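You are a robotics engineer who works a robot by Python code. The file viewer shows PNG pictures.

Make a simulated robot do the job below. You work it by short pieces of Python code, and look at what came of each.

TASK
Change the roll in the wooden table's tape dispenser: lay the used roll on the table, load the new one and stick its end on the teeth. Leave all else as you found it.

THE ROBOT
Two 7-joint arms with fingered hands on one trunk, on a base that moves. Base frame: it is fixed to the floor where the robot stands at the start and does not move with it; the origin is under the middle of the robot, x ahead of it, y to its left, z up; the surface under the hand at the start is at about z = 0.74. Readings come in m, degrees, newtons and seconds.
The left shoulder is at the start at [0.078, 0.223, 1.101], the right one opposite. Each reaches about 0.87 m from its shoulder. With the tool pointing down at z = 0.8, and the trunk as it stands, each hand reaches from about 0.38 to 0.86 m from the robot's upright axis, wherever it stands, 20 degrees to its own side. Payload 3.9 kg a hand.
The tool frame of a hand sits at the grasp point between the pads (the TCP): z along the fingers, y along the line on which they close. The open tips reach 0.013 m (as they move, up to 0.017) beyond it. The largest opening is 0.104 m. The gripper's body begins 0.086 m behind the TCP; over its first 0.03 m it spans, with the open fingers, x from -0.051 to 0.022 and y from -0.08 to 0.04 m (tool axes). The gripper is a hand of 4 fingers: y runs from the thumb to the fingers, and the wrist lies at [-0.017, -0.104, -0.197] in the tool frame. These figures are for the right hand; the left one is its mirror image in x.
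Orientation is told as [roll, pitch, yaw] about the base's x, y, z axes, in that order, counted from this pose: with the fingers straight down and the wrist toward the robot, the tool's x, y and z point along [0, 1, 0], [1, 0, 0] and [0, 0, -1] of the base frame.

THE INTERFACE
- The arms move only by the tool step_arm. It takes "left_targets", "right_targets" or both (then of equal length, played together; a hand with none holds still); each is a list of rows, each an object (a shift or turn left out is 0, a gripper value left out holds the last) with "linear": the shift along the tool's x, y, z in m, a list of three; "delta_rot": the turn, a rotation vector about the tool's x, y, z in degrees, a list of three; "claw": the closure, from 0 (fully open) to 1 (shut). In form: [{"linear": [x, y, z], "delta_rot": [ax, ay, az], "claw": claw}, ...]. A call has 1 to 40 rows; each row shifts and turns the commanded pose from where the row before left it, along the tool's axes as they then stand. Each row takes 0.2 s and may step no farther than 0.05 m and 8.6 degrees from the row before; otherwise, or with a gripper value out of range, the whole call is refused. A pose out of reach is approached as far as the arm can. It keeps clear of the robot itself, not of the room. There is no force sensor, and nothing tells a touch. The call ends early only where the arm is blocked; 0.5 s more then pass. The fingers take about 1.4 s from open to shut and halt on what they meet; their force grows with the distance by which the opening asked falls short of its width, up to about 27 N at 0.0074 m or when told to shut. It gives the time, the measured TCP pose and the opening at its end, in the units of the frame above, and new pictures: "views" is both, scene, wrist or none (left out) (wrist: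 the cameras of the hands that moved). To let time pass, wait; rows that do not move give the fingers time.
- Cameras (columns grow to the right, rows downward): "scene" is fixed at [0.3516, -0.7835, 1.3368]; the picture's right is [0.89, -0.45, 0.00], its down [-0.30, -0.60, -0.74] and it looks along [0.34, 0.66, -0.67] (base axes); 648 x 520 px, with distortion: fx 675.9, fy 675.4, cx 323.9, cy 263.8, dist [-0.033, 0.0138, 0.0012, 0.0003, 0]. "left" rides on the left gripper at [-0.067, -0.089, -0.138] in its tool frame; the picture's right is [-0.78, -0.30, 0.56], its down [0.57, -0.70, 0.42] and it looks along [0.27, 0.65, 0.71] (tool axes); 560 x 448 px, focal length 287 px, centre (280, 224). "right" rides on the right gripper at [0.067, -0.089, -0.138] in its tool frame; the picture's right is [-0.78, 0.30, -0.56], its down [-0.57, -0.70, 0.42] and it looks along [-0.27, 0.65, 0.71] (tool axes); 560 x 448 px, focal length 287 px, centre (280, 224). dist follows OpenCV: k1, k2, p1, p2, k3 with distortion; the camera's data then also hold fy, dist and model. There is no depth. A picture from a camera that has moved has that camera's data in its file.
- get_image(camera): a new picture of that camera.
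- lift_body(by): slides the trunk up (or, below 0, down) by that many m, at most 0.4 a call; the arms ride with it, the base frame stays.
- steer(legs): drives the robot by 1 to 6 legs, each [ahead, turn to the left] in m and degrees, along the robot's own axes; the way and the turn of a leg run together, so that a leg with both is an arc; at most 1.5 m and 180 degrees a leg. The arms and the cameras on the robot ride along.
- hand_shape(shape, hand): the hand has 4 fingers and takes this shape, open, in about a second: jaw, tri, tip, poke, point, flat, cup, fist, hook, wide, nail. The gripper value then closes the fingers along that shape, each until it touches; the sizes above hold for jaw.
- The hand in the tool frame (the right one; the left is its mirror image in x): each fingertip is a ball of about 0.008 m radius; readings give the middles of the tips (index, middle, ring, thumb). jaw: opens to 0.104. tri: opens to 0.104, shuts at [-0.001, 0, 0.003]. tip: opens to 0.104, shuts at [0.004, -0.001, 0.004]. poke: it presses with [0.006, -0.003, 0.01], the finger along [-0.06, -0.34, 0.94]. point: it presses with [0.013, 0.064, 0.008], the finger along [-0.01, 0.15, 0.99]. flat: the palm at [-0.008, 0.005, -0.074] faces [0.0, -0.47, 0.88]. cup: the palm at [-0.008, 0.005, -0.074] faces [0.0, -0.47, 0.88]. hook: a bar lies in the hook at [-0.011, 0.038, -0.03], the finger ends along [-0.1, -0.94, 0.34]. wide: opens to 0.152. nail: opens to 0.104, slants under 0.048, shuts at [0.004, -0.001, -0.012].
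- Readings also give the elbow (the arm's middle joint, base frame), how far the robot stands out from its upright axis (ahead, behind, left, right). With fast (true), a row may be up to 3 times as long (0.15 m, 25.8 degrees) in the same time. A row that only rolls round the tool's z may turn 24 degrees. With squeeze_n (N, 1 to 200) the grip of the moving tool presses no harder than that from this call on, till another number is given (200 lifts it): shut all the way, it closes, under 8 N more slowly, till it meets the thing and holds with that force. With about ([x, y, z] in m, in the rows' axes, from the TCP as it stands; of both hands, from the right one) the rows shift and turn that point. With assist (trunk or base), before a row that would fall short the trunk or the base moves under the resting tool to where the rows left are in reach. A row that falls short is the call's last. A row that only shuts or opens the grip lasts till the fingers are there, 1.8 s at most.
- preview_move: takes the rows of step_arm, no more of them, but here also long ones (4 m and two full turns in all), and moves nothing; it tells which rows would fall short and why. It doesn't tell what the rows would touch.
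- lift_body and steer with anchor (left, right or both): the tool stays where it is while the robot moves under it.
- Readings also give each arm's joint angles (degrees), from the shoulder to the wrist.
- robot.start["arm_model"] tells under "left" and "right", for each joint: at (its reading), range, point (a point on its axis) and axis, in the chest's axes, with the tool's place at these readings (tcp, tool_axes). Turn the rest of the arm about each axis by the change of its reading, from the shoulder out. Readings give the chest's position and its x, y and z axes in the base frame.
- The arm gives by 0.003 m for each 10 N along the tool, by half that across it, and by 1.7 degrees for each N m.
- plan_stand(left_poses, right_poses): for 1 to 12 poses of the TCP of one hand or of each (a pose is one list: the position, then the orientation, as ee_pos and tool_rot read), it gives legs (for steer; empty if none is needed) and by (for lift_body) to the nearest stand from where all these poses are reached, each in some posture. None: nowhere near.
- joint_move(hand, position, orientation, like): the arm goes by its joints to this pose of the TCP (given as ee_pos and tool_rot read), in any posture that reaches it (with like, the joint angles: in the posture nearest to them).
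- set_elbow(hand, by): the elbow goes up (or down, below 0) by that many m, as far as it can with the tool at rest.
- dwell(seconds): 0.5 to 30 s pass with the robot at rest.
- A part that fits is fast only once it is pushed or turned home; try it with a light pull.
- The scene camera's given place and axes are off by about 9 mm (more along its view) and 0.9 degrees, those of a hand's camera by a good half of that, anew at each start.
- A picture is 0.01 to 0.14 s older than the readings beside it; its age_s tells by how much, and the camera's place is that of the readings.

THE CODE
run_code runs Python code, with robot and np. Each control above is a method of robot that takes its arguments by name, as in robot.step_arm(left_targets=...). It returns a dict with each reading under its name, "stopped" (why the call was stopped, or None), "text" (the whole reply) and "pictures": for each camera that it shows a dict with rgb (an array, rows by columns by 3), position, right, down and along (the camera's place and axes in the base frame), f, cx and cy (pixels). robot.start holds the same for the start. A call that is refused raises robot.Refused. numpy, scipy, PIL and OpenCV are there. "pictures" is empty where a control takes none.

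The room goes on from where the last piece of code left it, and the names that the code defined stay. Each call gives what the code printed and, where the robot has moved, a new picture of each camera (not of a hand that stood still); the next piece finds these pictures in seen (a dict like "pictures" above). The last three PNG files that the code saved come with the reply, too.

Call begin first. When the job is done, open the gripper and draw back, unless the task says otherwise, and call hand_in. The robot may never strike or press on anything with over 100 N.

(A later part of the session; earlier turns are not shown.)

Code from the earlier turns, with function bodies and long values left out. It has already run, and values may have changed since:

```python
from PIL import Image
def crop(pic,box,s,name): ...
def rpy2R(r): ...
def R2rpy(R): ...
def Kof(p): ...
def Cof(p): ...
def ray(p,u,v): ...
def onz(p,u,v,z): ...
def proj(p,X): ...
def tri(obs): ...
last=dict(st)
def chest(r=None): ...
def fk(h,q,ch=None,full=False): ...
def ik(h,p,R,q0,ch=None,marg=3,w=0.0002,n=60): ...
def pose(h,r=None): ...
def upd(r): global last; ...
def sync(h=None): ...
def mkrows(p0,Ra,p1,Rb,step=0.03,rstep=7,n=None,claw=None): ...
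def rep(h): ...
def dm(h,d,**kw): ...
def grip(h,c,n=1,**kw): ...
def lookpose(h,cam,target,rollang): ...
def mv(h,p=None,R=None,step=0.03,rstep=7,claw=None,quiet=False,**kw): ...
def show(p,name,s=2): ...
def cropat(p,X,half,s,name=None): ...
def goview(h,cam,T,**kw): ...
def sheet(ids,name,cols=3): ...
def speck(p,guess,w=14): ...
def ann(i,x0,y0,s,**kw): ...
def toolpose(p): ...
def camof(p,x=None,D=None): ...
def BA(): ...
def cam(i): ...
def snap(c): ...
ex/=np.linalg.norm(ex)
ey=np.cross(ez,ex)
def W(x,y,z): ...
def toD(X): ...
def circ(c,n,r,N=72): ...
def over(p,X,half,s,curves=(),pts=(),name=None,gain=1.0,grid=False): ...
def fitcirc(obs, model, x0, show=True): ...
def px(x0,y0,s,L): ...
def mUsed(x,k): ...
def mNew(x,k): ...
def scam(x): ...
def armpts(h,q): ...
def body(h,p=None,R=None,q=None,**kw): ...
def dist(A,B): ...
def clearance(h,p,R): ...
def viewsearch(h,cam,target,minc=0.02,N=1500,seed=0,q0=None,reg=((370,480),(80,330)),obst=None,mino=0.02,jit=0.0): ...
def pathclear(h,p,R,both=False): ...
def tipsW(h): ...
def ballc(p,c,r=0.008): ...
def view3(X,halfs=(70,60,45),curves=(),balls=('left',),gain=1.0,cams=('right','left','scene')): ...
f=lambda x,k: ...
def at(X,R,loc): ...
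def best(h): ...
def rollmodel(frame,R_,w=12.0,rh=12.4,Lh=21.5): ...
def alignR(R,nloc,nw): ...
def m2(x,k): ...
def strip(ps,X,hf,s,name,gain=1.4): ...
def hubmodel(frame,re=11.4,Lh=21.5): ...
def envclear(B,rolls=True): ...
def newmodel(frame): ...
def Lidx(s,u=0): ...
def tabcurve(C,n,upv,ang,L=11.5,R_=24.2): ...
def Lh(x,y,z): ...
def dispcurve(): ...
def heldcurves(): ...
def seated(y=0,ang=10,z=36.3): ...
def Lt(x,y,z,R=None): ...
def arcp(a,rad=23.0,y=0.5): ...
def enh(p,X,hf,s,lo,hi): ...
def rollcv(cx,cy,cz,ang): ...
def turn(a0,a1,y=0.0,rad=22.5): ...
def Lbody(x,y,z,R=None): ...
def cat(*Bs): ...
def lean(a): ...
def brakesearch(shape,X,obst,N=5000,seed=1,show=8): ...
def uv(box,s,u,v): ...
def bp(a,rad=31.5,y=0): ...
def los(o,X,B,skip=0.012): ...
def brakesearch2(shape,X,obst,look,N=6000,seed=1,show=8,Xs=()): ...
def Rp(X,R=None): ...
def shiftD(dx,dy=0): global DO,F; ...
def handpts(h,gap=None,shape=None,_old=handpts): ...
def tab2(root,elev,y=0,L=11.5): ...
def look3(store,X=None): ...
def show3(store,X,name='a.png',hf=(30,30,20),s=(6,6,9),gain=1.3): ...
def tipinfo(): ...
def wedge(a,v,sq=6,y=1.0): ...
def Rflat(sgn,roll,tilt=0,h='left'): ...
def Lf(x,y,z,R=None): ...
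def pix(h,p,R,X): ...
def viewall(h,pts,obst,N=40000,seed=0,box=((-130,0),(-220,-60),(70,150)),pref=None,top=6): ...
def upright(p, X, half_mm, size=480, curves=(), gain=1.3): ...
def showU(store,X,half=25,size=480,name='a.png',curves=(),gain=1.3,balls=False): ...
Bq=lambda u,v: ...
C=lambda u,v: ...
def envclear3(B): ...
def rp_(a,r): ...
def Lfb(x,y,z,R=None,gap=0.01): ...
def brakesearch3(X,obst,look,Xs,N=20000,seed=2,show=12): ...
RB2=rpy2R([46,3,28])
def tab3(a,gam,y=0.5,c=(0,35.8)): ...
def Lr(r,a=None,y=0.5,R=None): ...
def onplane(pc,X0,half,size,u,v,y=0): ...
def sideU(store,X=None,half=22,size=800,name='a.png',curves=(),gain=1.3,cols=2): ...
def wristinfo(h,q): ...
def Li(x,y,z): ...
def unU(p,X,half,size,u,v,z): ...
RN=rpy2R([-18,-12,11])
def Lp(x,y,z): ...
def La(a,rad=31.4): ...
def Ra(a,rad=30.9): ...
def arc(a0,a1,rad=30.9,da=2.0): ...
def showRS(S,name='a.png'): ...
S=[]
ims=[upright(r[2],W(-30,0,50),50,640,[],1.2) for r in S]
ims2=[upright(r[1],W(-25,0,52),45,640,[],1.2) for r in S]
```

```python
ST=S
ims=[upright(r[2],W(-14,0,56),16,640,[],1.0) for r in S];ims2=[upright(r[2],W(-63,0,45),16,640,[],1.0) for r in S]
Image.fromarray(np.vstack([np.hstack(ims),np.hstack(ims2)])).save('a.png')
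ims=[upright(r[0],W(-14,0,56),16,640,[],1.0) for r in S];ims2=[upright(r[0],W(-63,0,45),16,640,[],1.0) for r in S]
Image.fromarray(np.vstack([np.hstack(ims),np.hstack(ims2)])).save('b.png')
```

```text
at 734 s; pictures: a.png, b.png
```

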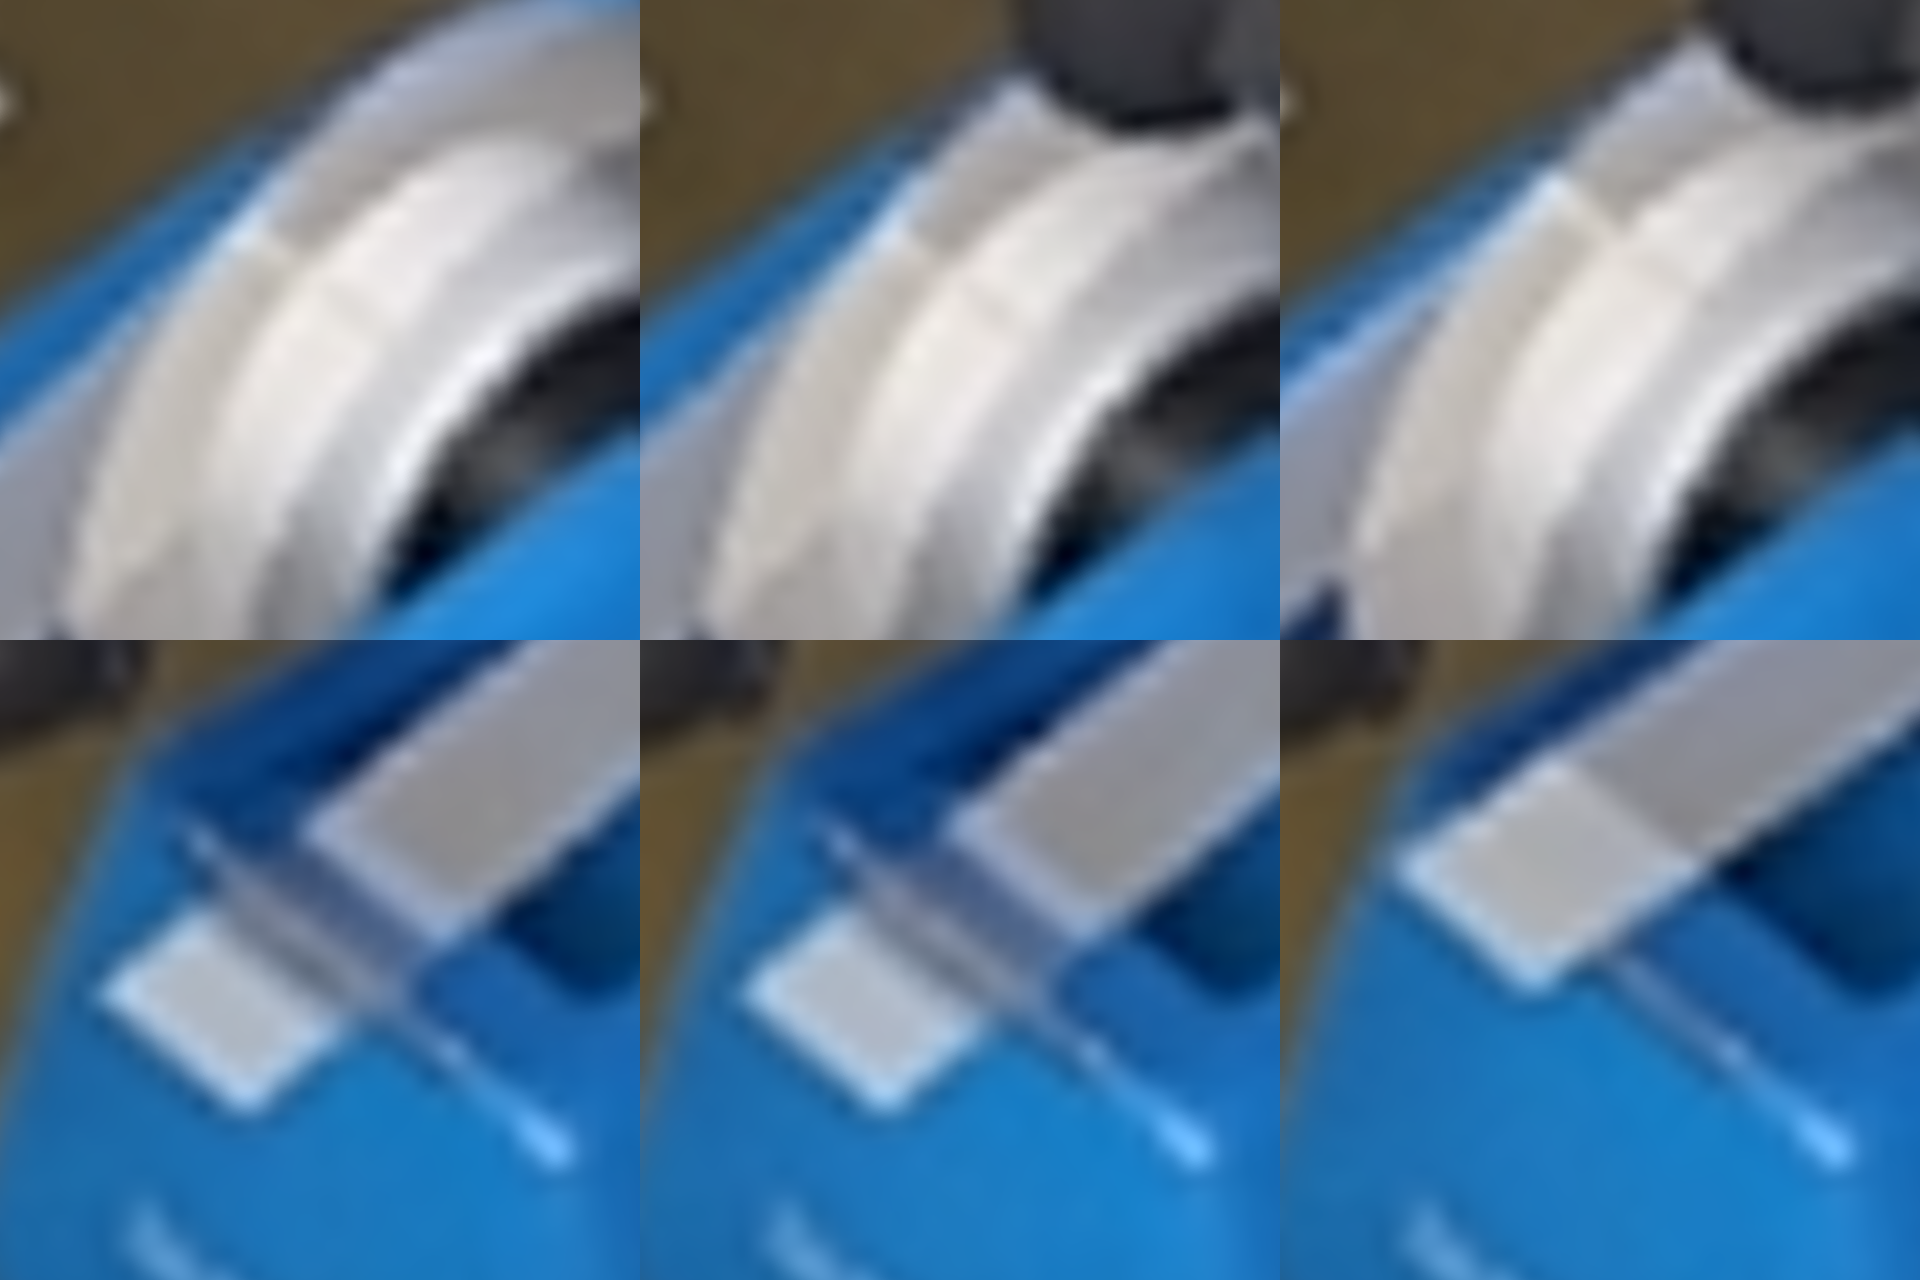

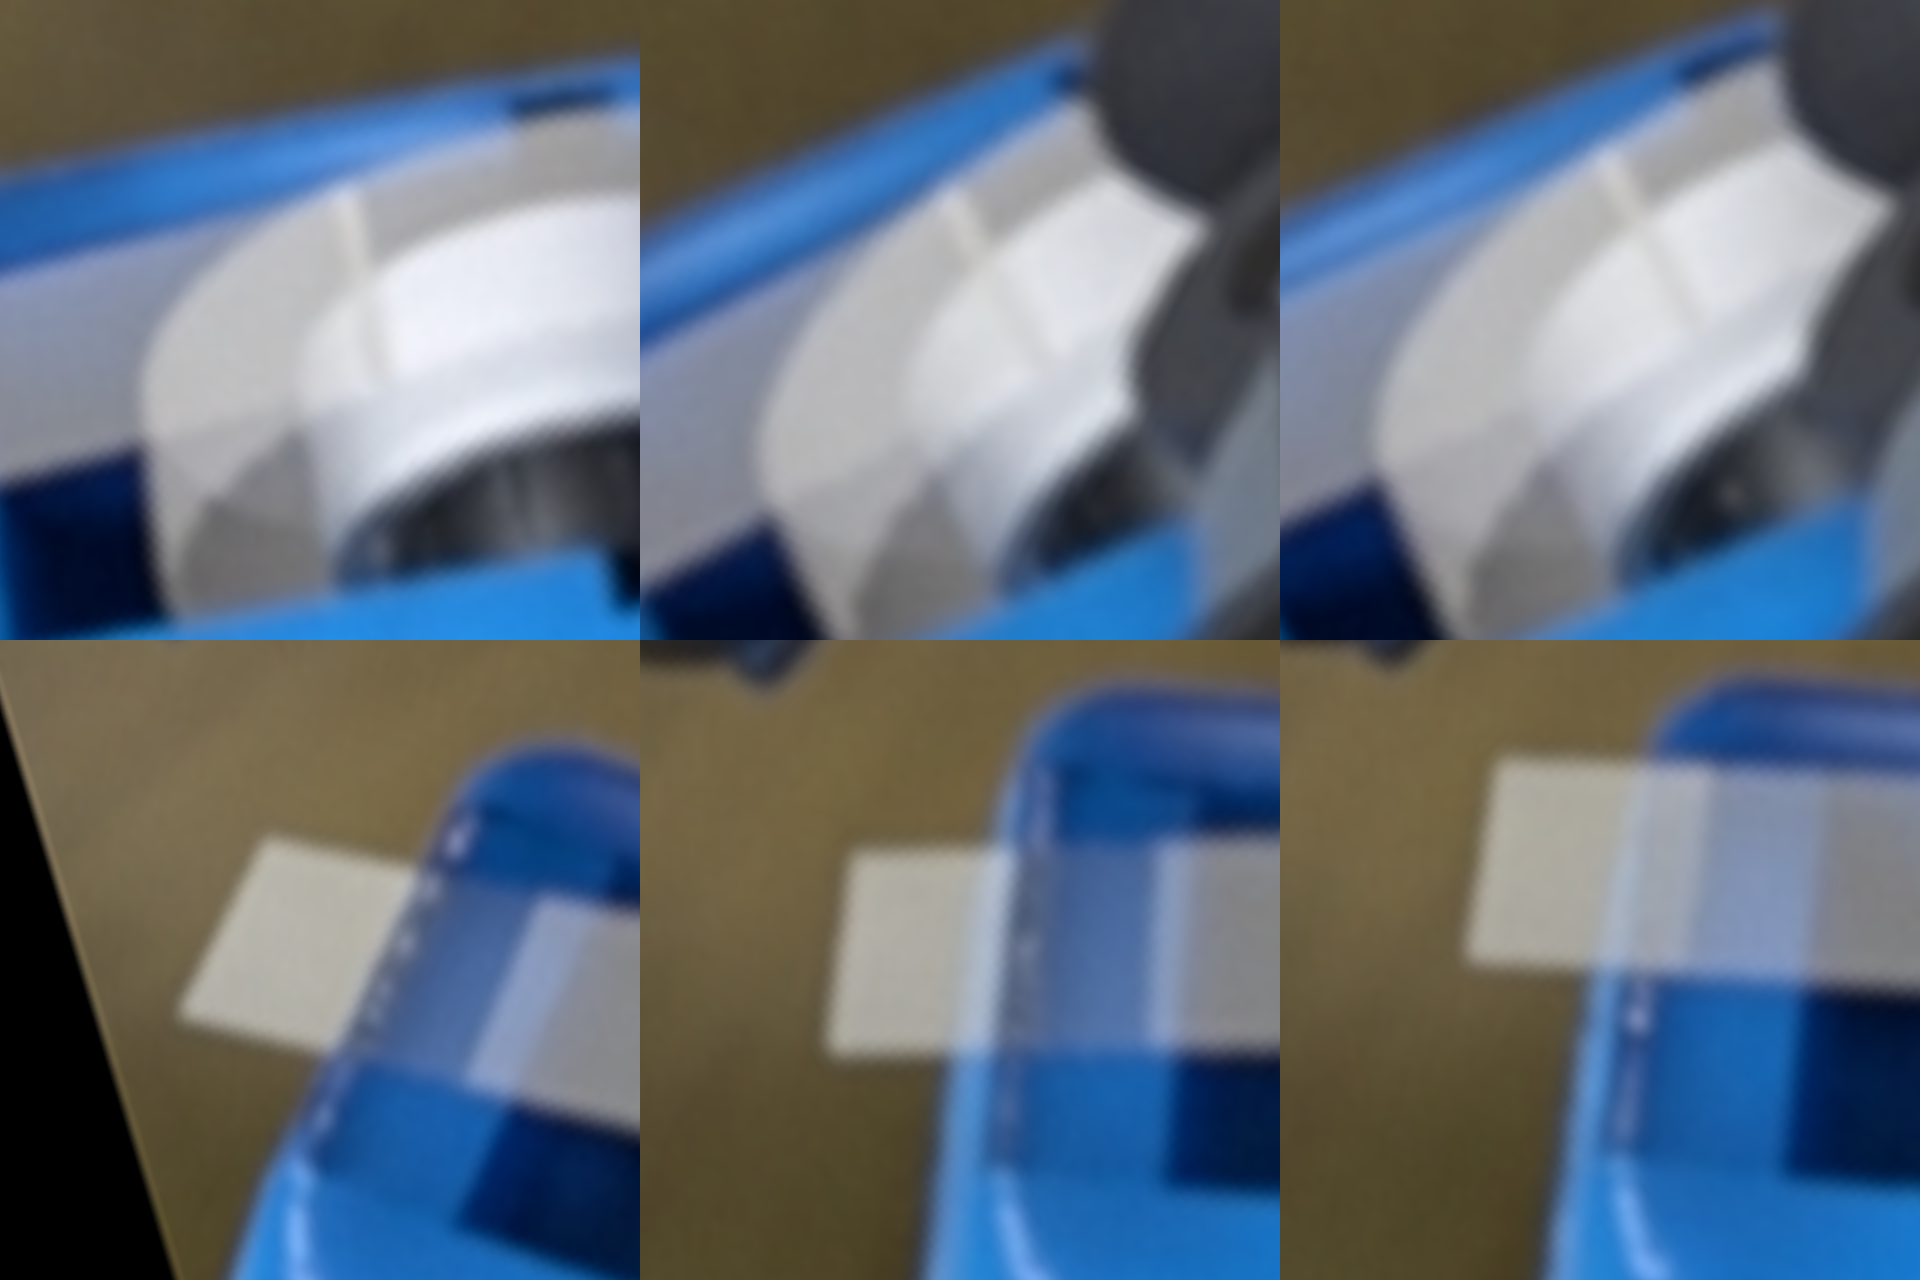

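```python
XT=W(-63,0,45)
Image.fromarray(np.vstack([np.hstack([upright(p,XT,18,640,[],1.1) for p in r]) for r in ST[1:]])).save('a.png')
```

```text
at 734 s; pictures: a.png
```

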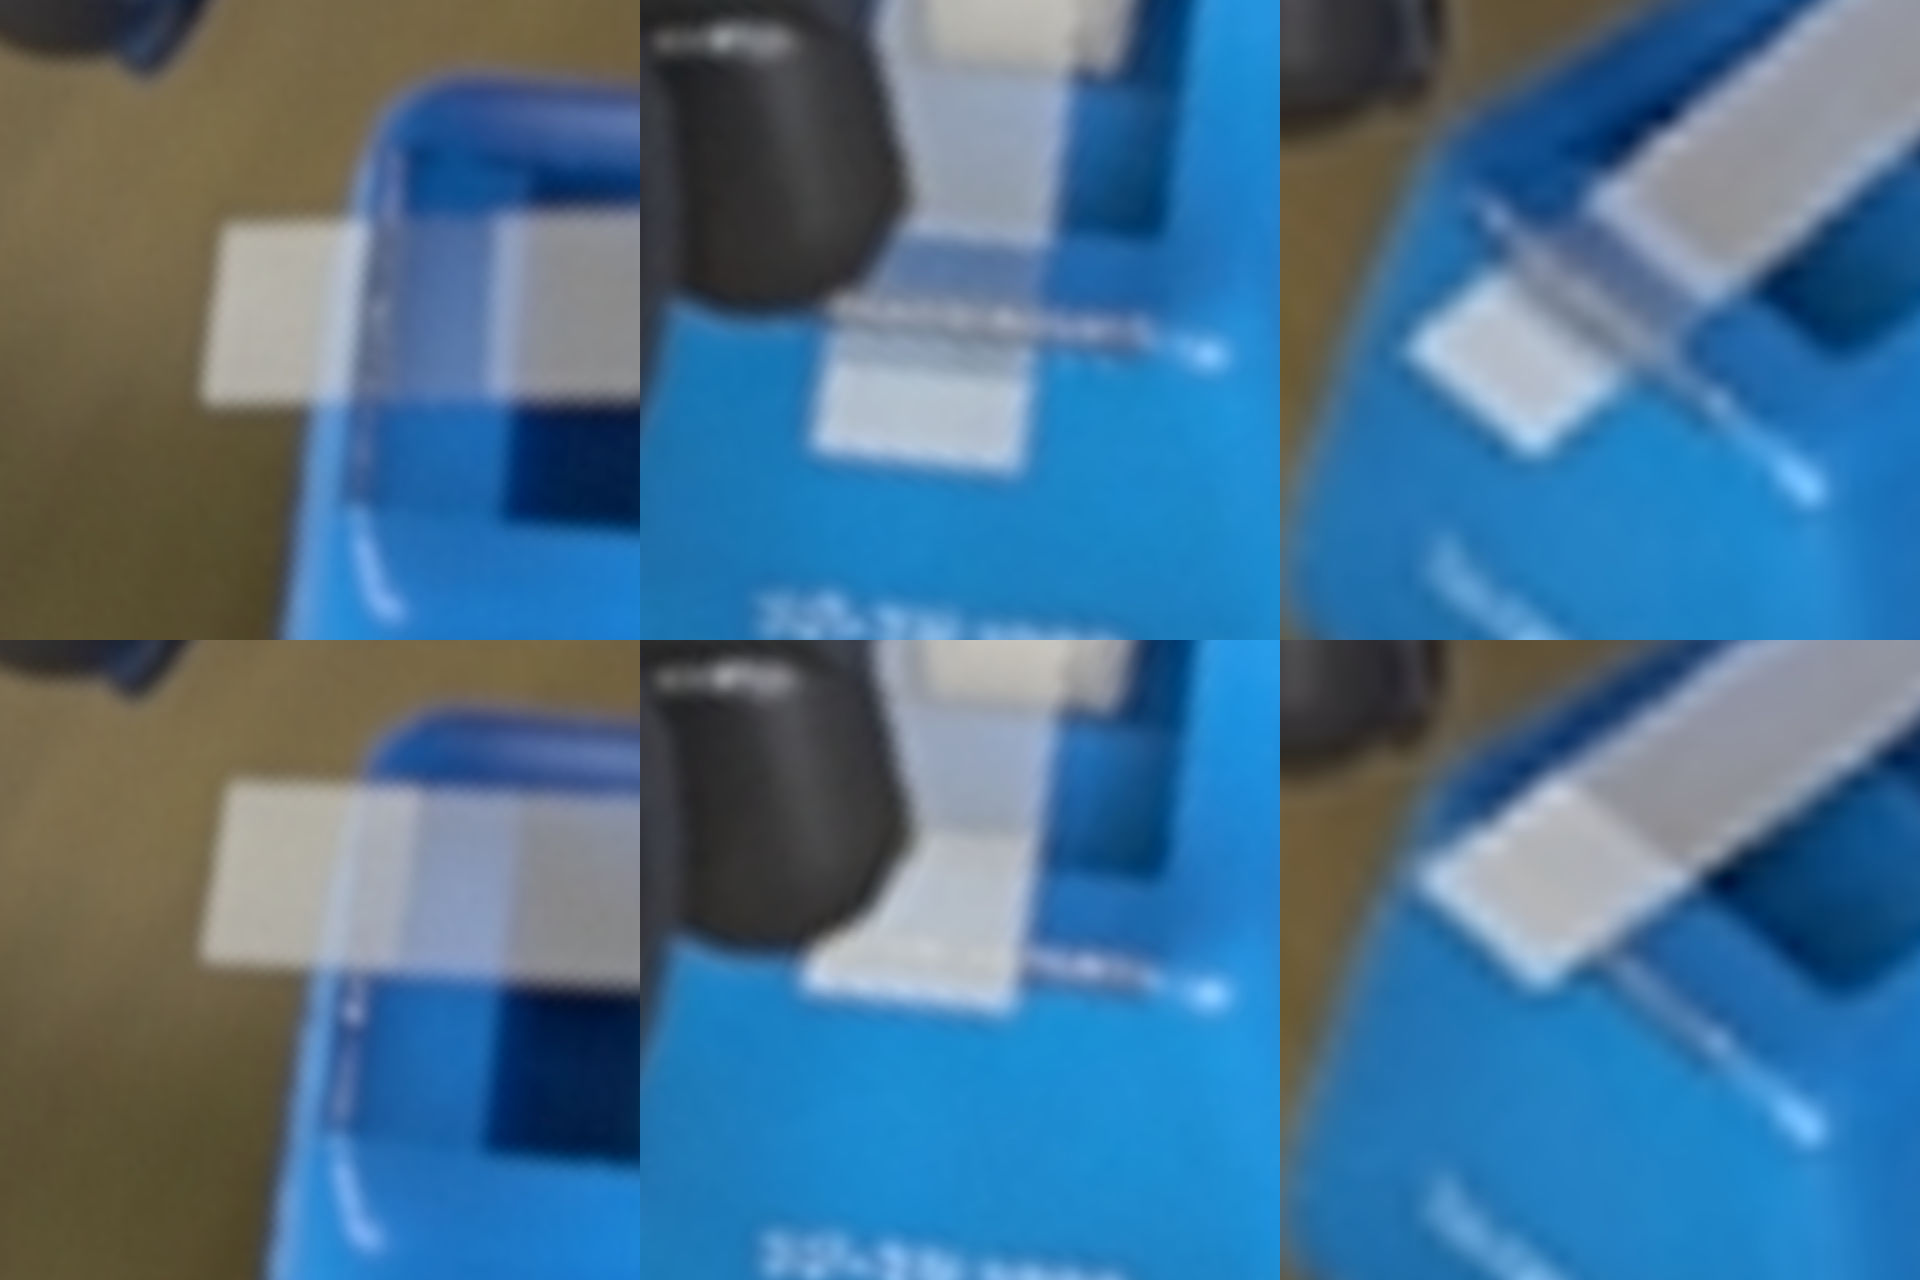

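```python
def rayU(p,X,half,size,u,v):
    o=np.array(p['position']);d=X-o;d=d/np.linalg.norm(d)
    up=np.array([0,0,1.]) if abs(d[2])<0.93 else ey
    r=np.cross(d,up);r/=np.linalg.norm(r);dn=np.cross(d,r)
    P_=X+(u/(size-1)*2-1)*half/1e3*r+(v/(size-1)*2-1)*half/1e3*dn;w=P_-o
    return o,w/np.linalg.norm(w)
def triU(rs):
    A=np.zeros((3,3));b=np.zeros(3)
    for o,d in rs: M=np.eye(3)-np.outer(d,d);A+=M;b+=M@o
    return toD(np.linalg.solve(A,b))
def T3(r,uvs,X=XT,half=18): return triU([rayU(p,X,half,640,*q) for p,q in zip(r,uvs) if q])
print('pressed',T3(ST[1],[(222,222),(172,452),(128,350)]),T3(ST[1],[(202,407),(385,475),(255,458)]))
print('lifted',T3(ST[2],[(228,140),(163,352),(138,238)]),T3(ST[2],[(200,323),(378,375),(260,353)]))
print('teeth y-',T3(ST[1],[(357,500),(510,335),(440,405)]),T3(ST[2],[(343,488),(510,335),(440,405)]))
def ony(p,X,half,u,v,y):
    o,d=rayU(p,X,half,640,u,v);t=(W(0,y,0)-o)@ey/(d@ey);return toD(o+t*d)
for nm,r,q,tp in (('pressed',ST[1],(313,285),(191,404)),('lifted',ST[2],(343,238),(199,296))):
    a=ony(r[2],W(-14,0,56),16,*q,1.5);b=ony(r[2],XT,18,*tp,1.5);print(nm,a,b,np.linalg.norm(a-b).round(1),np.degrees(np.arctan2(a[2]-b[2],a[0]-b[0])).round(1),np.degrees(np.arctan2(-a[0],a[2]-35.8)).round(1))
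```

```text
pressed [-69.9   7.9  40.7] [-70.   -3.9  40.9]
lifted [-69.4   8.2  49.2] [-69.7  -3.4  49.1]
teeth y- [-60.8  -9.8  43.4] [-61.3  -9.8  43.9]
pressed [-13.    1.5  56.7] [-71.2   1.5  42.5] 59.9 13.7 31.9
lifted [-10.9   1.5  58.6] [-70.6   1.5  50.6] 60.2 7.6 25.6
at 734 s; pictures: none, as the robot has not moved
```

```python
S=[]
arc(-5,0,30.9,da=1.2);look3(S)
arc(0,4,30.9,da=1.2);look3(S)
arc(4,7,30.9,da=1.2);look3(S)
ims=[upright(r[0],XT,18,640,[],1.1) for r in S];ims2=[upright(r[2],W(-40,0,48),42,640,[],1.2) for r in S]
Image.fromarray(np.vstack([np.hstack(ims),np.hstack(ims2)])).save('a.png')
```

```text
a 0 tip [-0.7  1.3 68.4] rad 32.6 None
a 4 tip [-0.7 -0.2 69.5] rad 33.7 None
a 7 tip [-3.6  0.3 67.2] rad 31.6 None
at 738 s; pictures: scene, right, a.png
```

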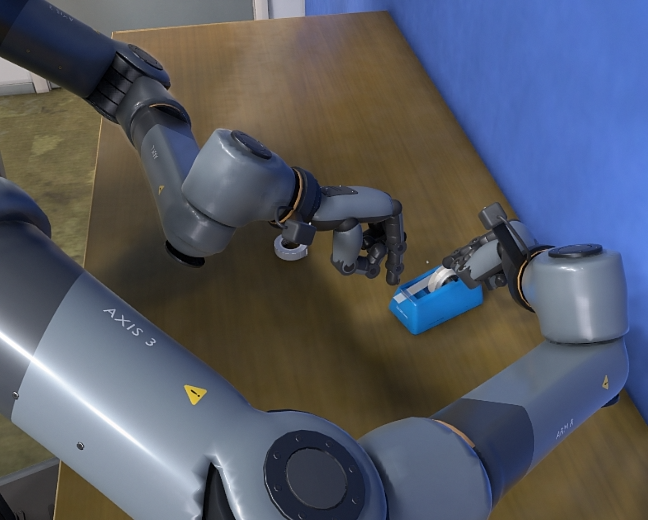

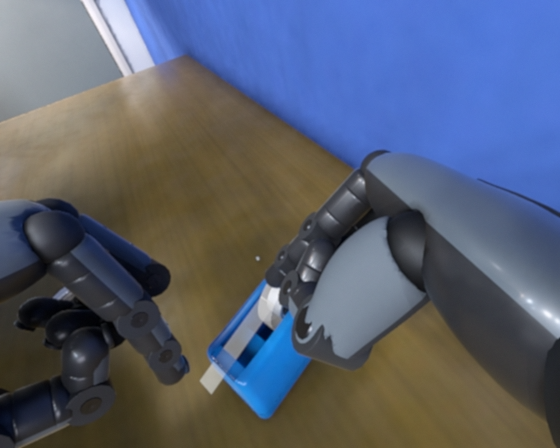

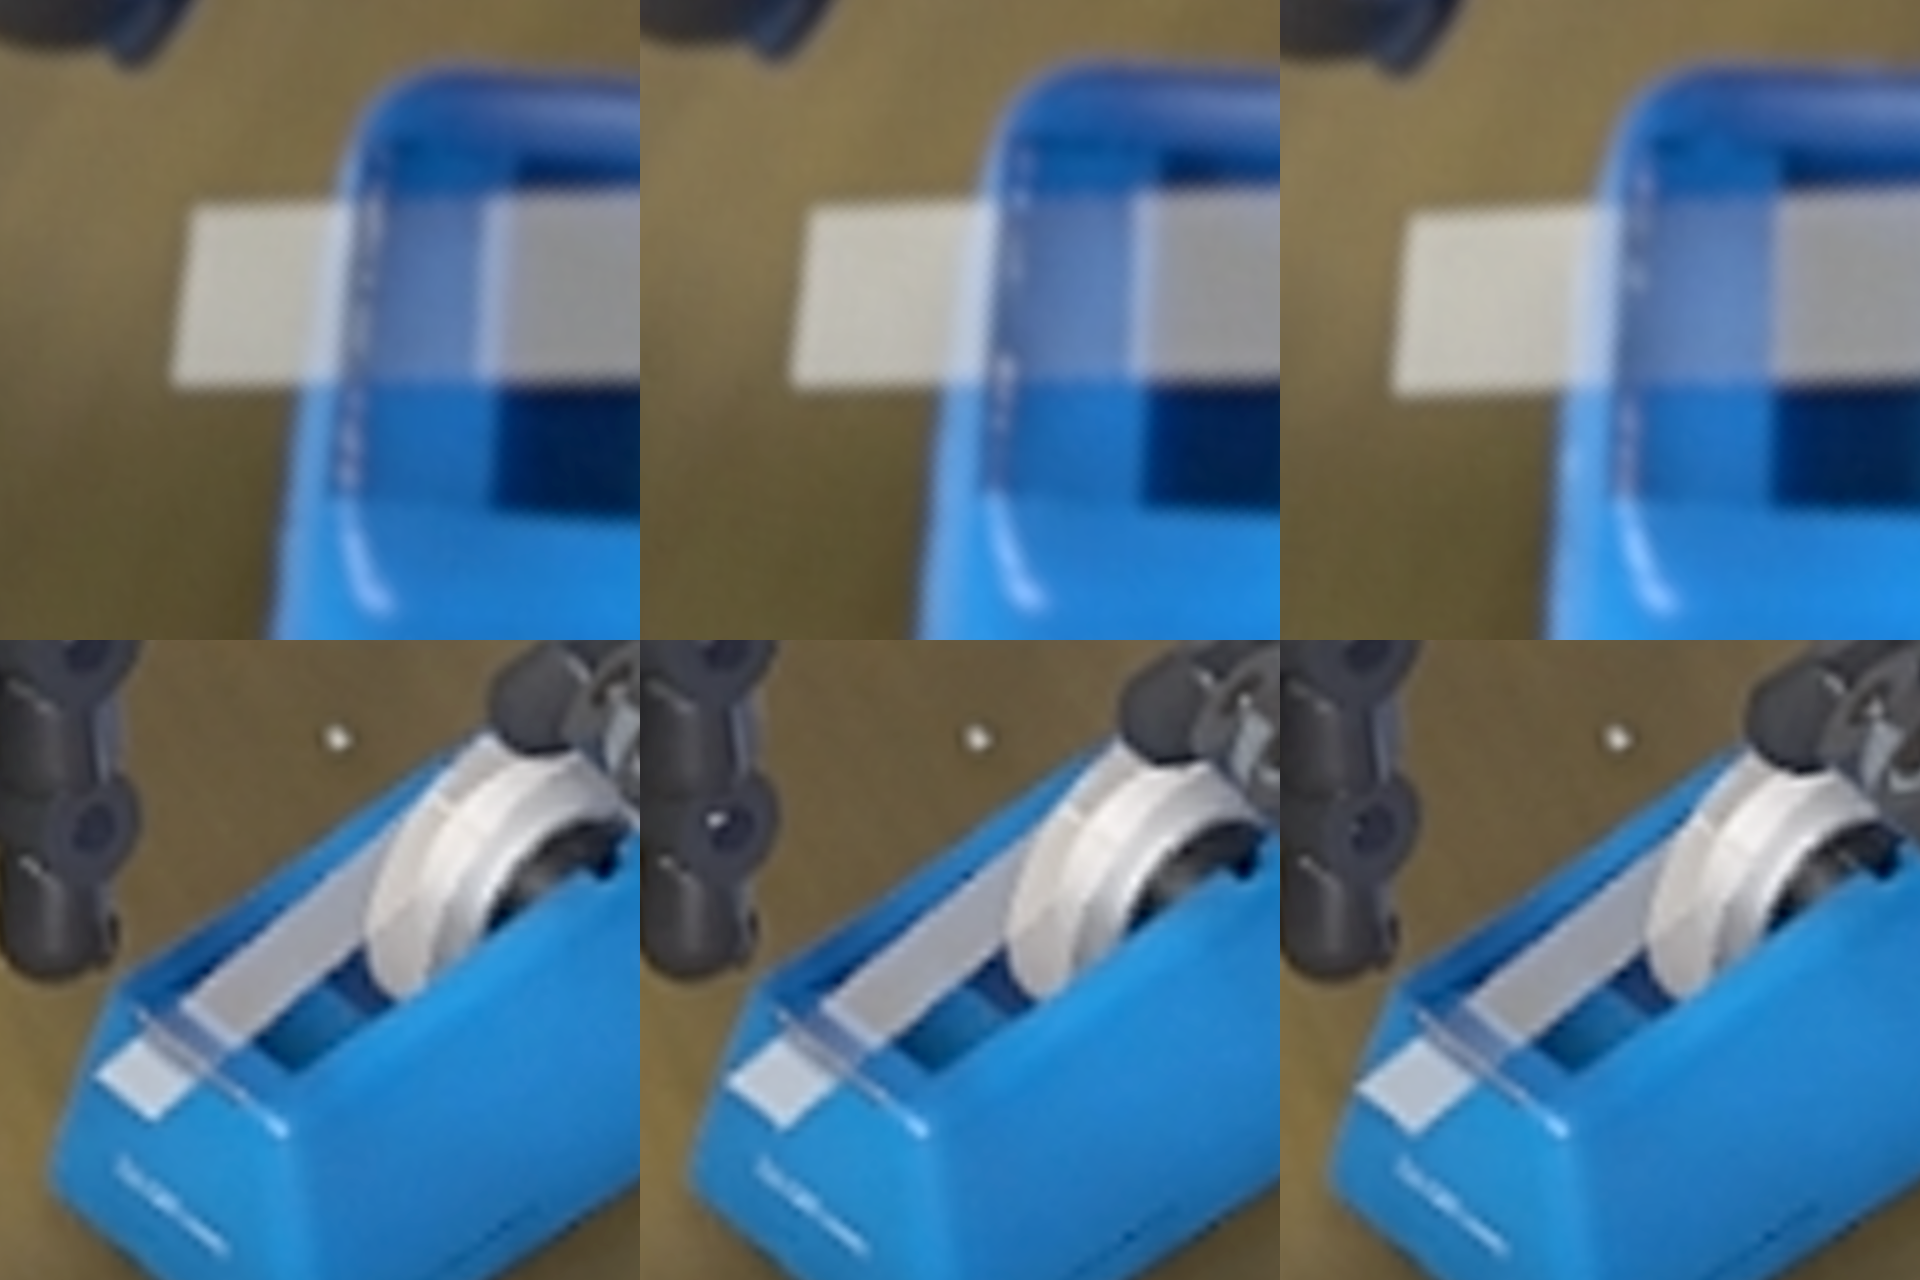

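```python
S=[]
mv('left',Lp(-65.5,1.5,60),RN,step=0.004,quiet=True)
for z in (54,52,50.5):
    mv('left',Lp(-65.5,1.0,z),RN,step=0.001);print(toD(tipsW('left')[0]),last['chest axes'][0])
look3(S)
mv('right',Ra(7,40),RB2,step=0.002,quiet=True)
mv('right',Rp(W(15,-25,95),RB2),RB2,step=0.008,quiet=True)
mv('left',Lp(-65.5,1.0,49.5),RN,step=0.001);upd(robot.dwell(seconds=1.0));look3(S)
mv('left',Lp(-65.5,1.0,58),RN,step=0.002,quiet=True)
mv('left',Lp(-70,12,85),RN,step=0.006,quiet=True);look3(S)
ims=[upright(r[0],W(-45,0,48),38,640,[],1.1) for r in S];ims2=[upright(r[2],W(-40,0,48),42,640,[],1.2) for r in S]
Image.fromarray(np.vstack([np.hstack(ims),np.hstack(ims2)])).save('a.png')
Image.fromarray(upright(S[-1][1],W(-32,0,46),50,800,[],1.2)).save('b.png')
```

```text
left pos [ 0.6694 -0.3332  0.793 ] rot [-17.7, -12.2, 11.2] gap 0.0 err mm [-0.2  2.  -1.6] deg [ 0.3 -0.1  0.3] q [45.3, 13.7, -77.6, 102.2, -5.8, -88.4, 107.7] t 740.7
[-65.5   2.9  52.6] [1.0, -0.0032, 0.0006]
left pos [ 0.6692 -0.333   0.7926] rot [-17.8, -12.3, 11.2] gap 0.0 err mm [-0.4  2.2  0. ] deg [ 0.2 -0.3  0.2] q [45.2, 13.8, -77.6, 102.2, -6.0, -88.2, 107.7] t 741.6
[-64.6   3.   51.5] [1.0, -0.0032, 0.001]
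left pos [ 0.6692 -0.3326  0.7933] rot [-18.0, -12.4, 11.4] gap 0.0 err mm [-0.4  2.6  2.2] deg [ 0.1 -0.4  0.4] q [45.1, 13.7, -77.7, 102.0, -6.2, -88.1, 107.9] t 742.5
[-67.4   4.1  53.1] [1.0, -0.0031, 0.001]
left pos [ 0.6675 -0.3336  0.7918] rot [-18.0, -12.2, 11.3] gap 0.0 err mm [-2.1  1.6  1.7] deg [ 0.  -0.2  0.3] q [45.0, 13.7, -77.8, 102.2, -6.2, -88.1, 107.9] t 746.1
at 750 s; pictures: scene, right, left, a.png, b.png
```

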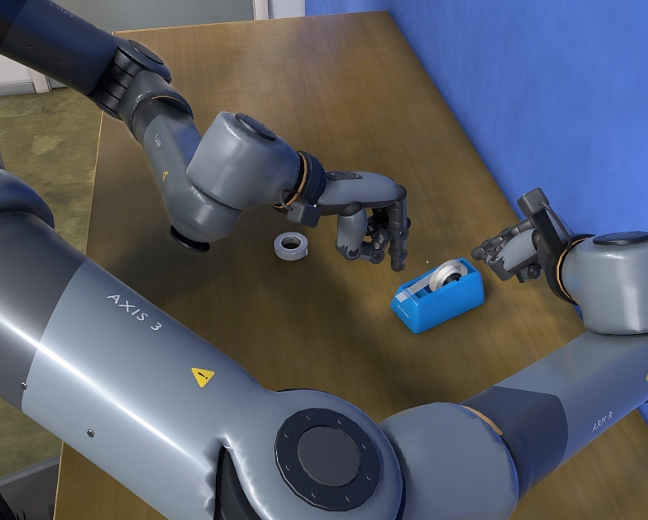

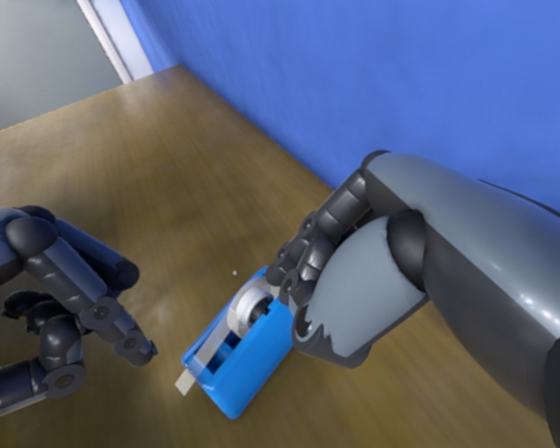

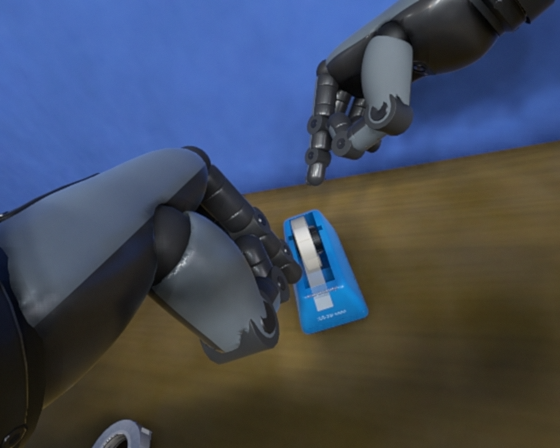

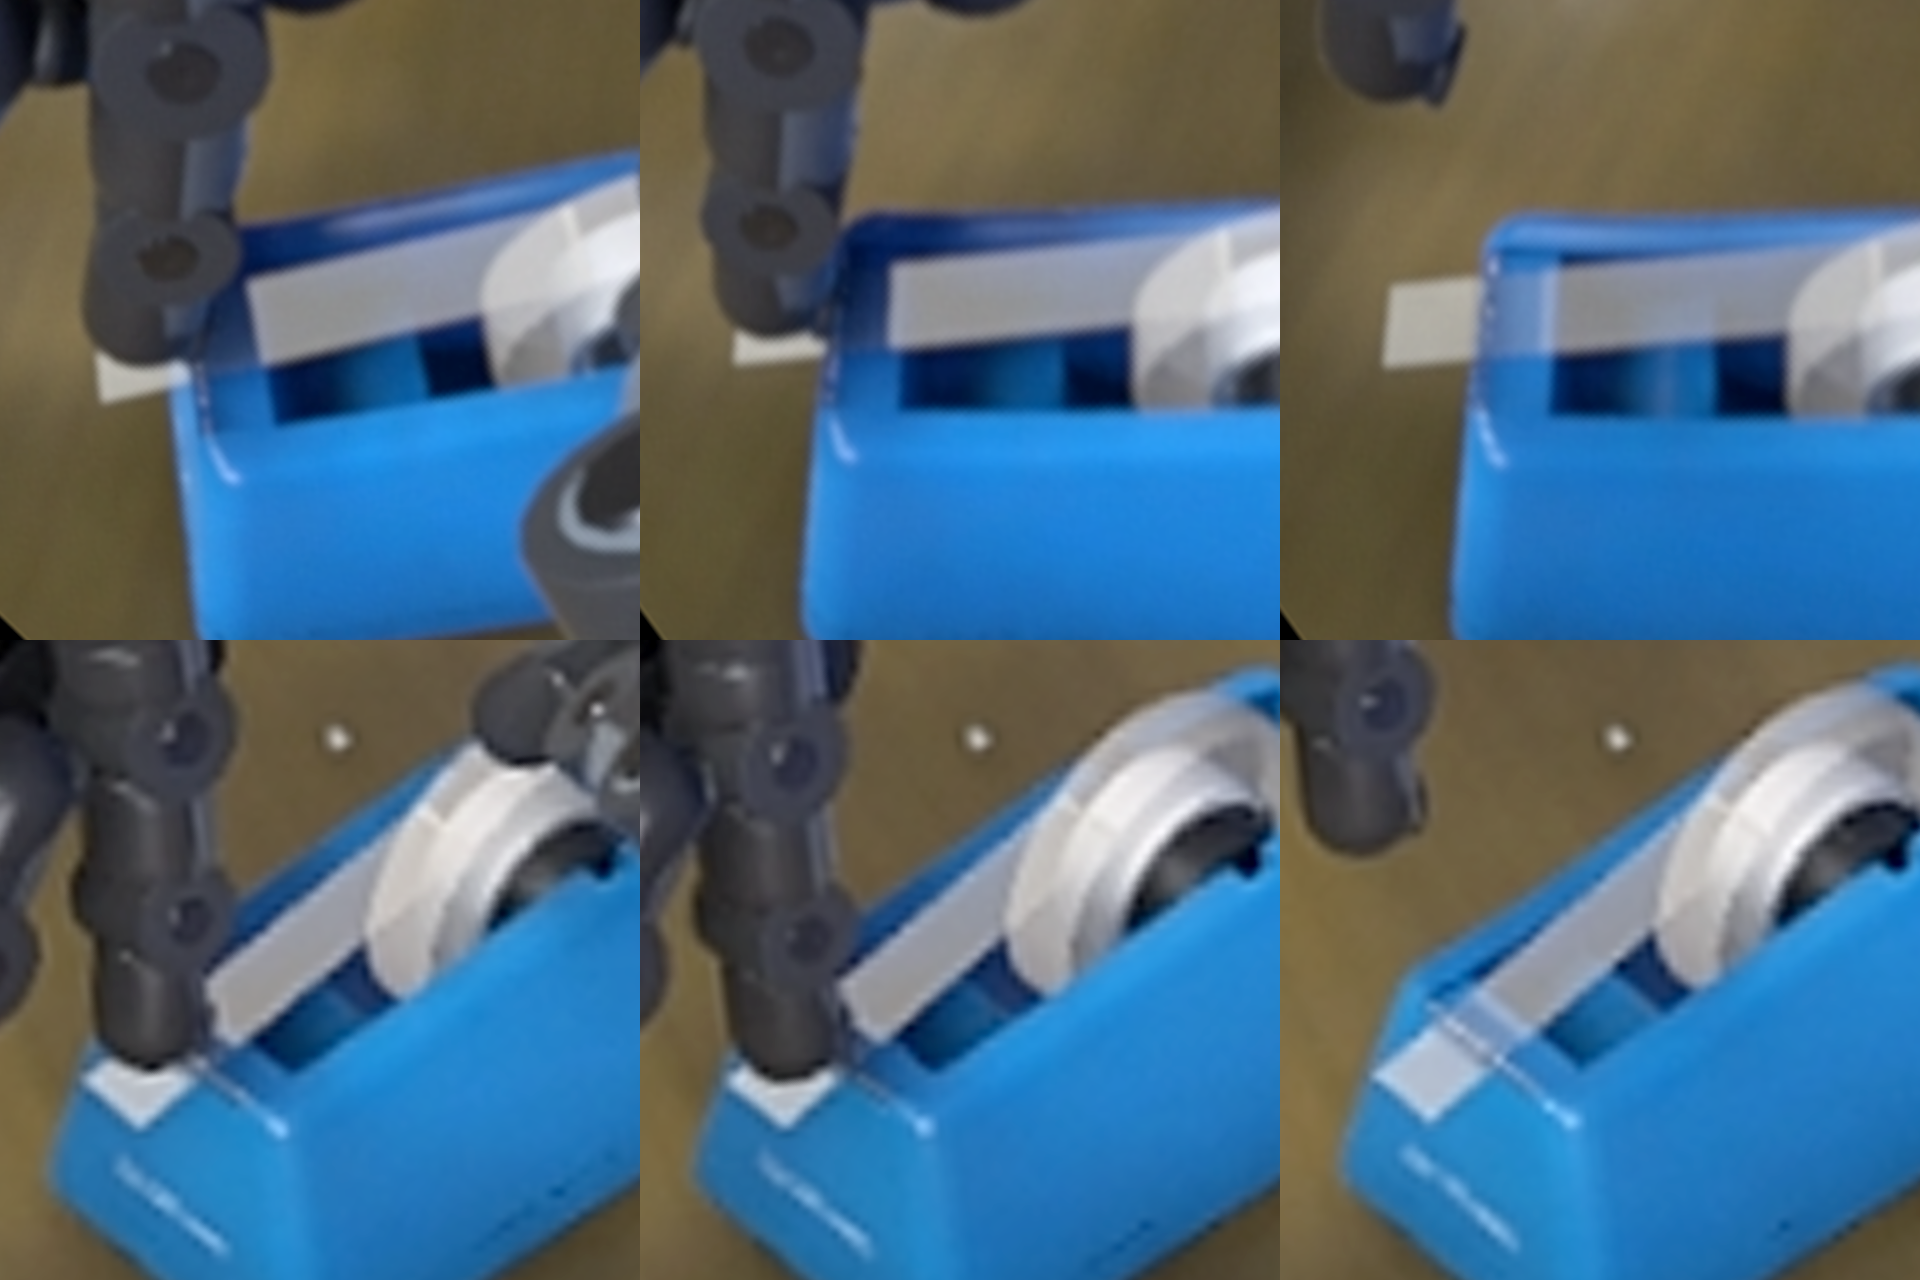

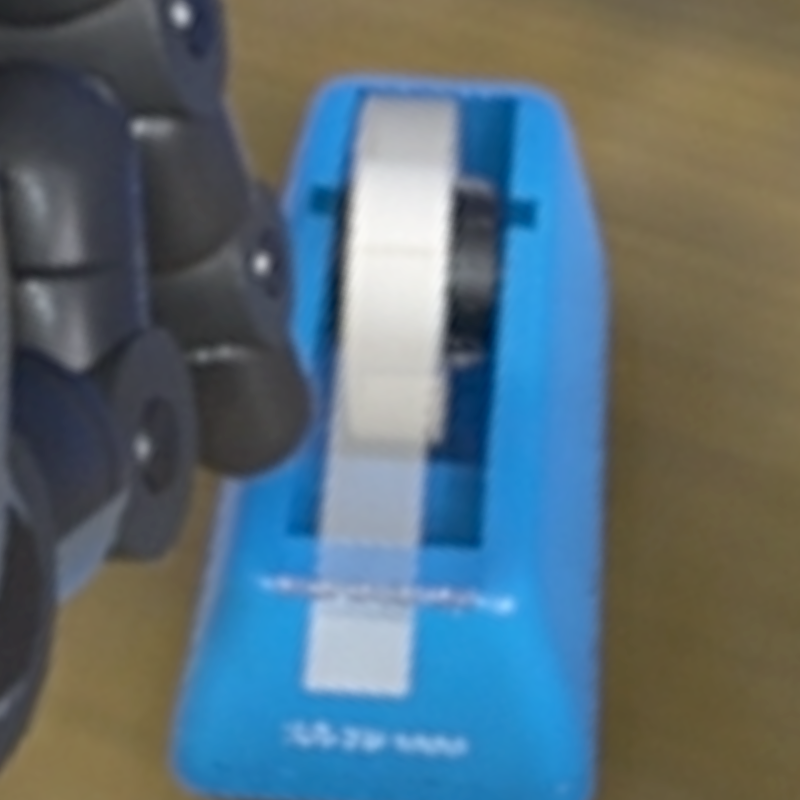

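```python
r=S[-1]
Xc=W(-2,0,48)
Image.fromarray(np.vstack([np.hstack([upright(p,Xc,32,640,cv,1.1) for p in r]) for cv in ([],rollcv(1.8,2.5,35.8,90)[:2]+[dispcurve()+0.0018*ex])])).save('a.png')
```

```text
at 750 s; pictures: a.png
```

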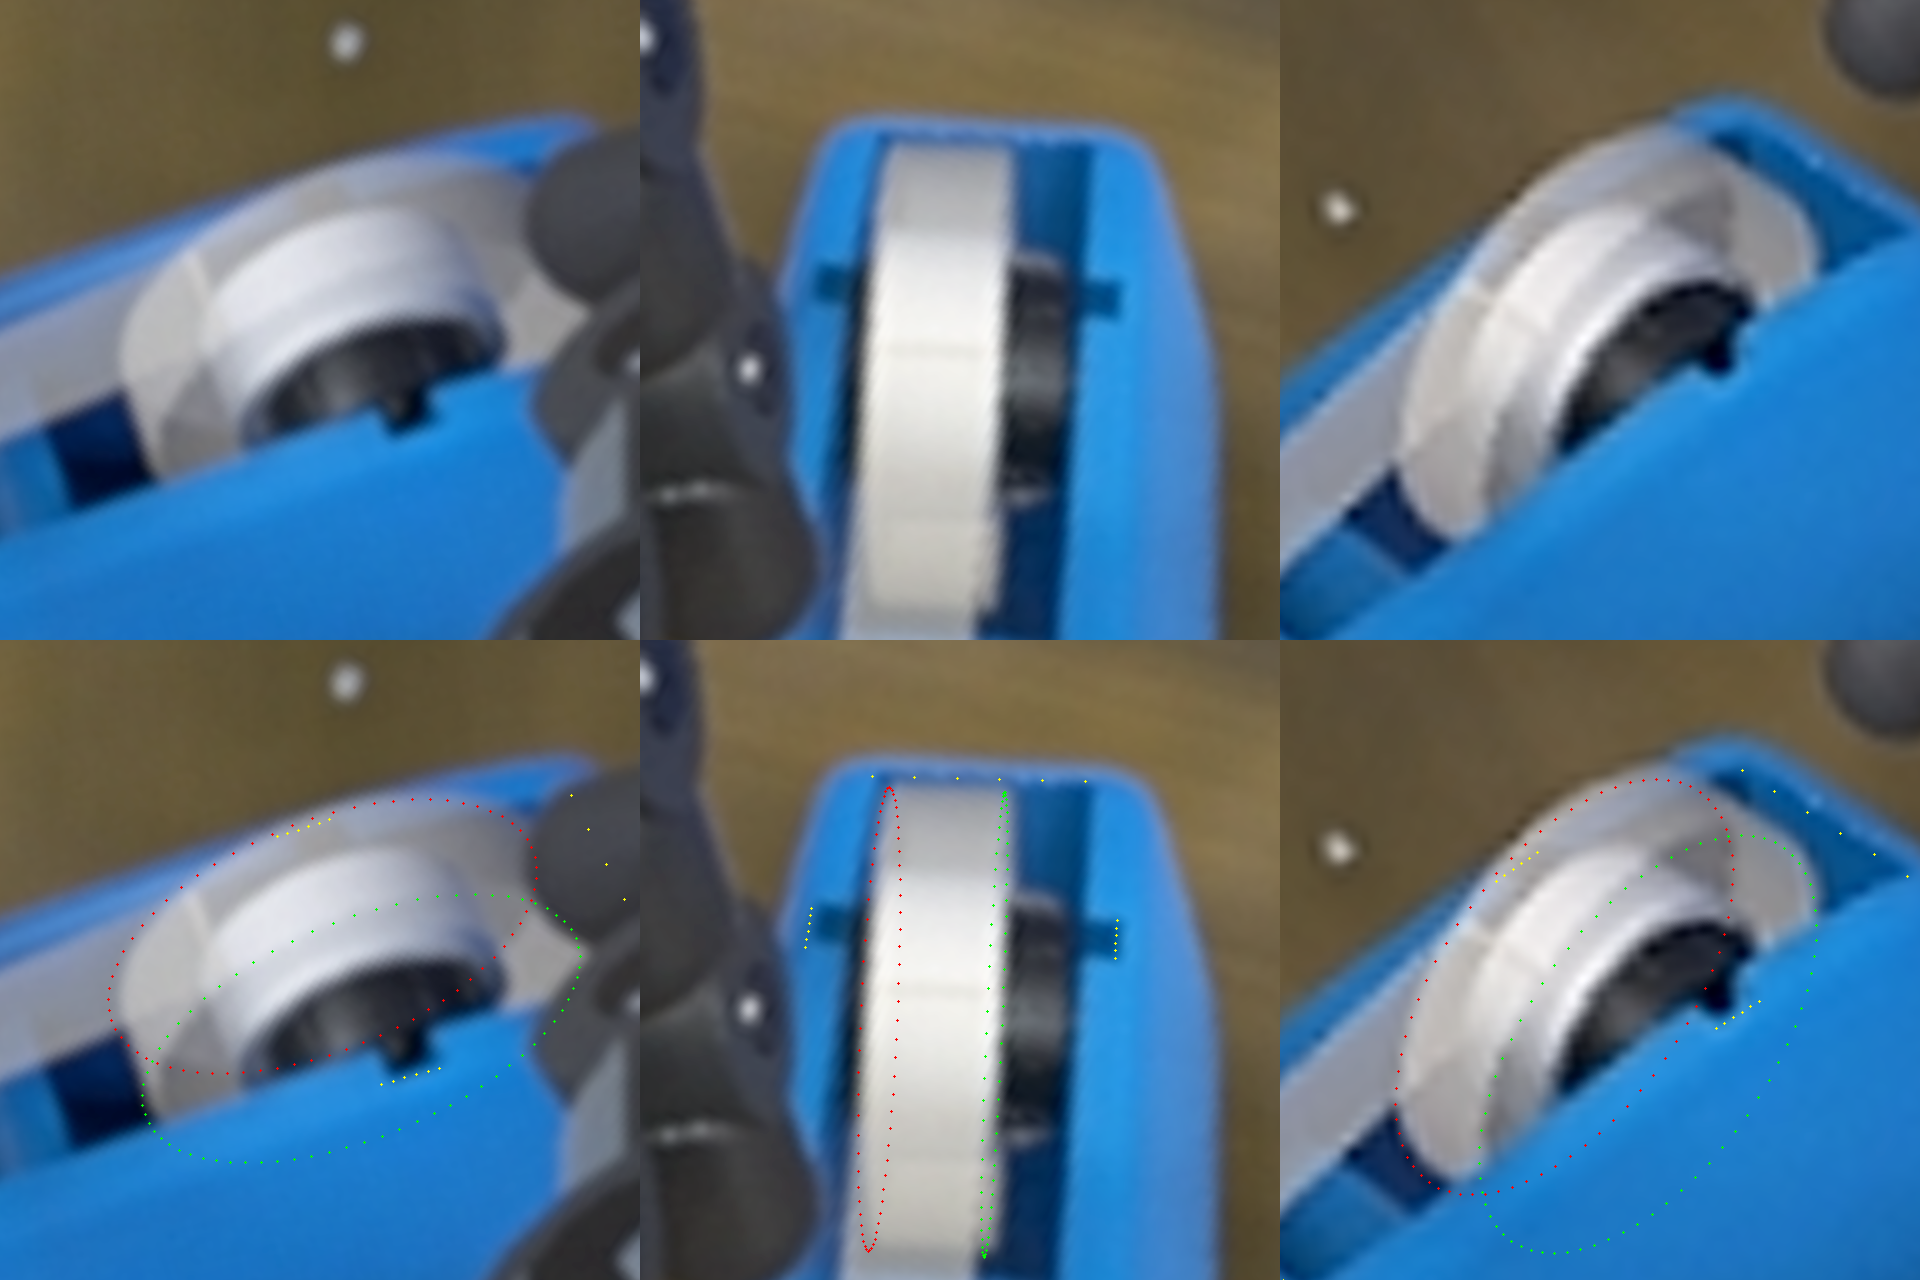

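```python
a=[upright(ST[0][k],W(-2,0,46),28,640,[],1.3) for k in(0,1,2)];b=[upright(r[k],W(-0.2,0,46),28,640,[],1.3) for k in(0,1,2)]
Image.fromarray(np.vstack([np.hstack(a),np.hstack(b)])).save('a.png')
print([toD(np.array(p['position'])) for p in ST[0]],[toD(np.array(p['position'])) for p in r])
```

```text
[array([-27.3, -85.4, 208.1]), array([-198.6,  -17.4,  202.9]), array([-421. , -420.5,  600.2])] [array([ -41.2, -111. ,  238.3]), array([-190. ,  -12.2,  215.8]), array([-421. , -420.5,  600.2])]
at 750 s; pictures: a.png
```

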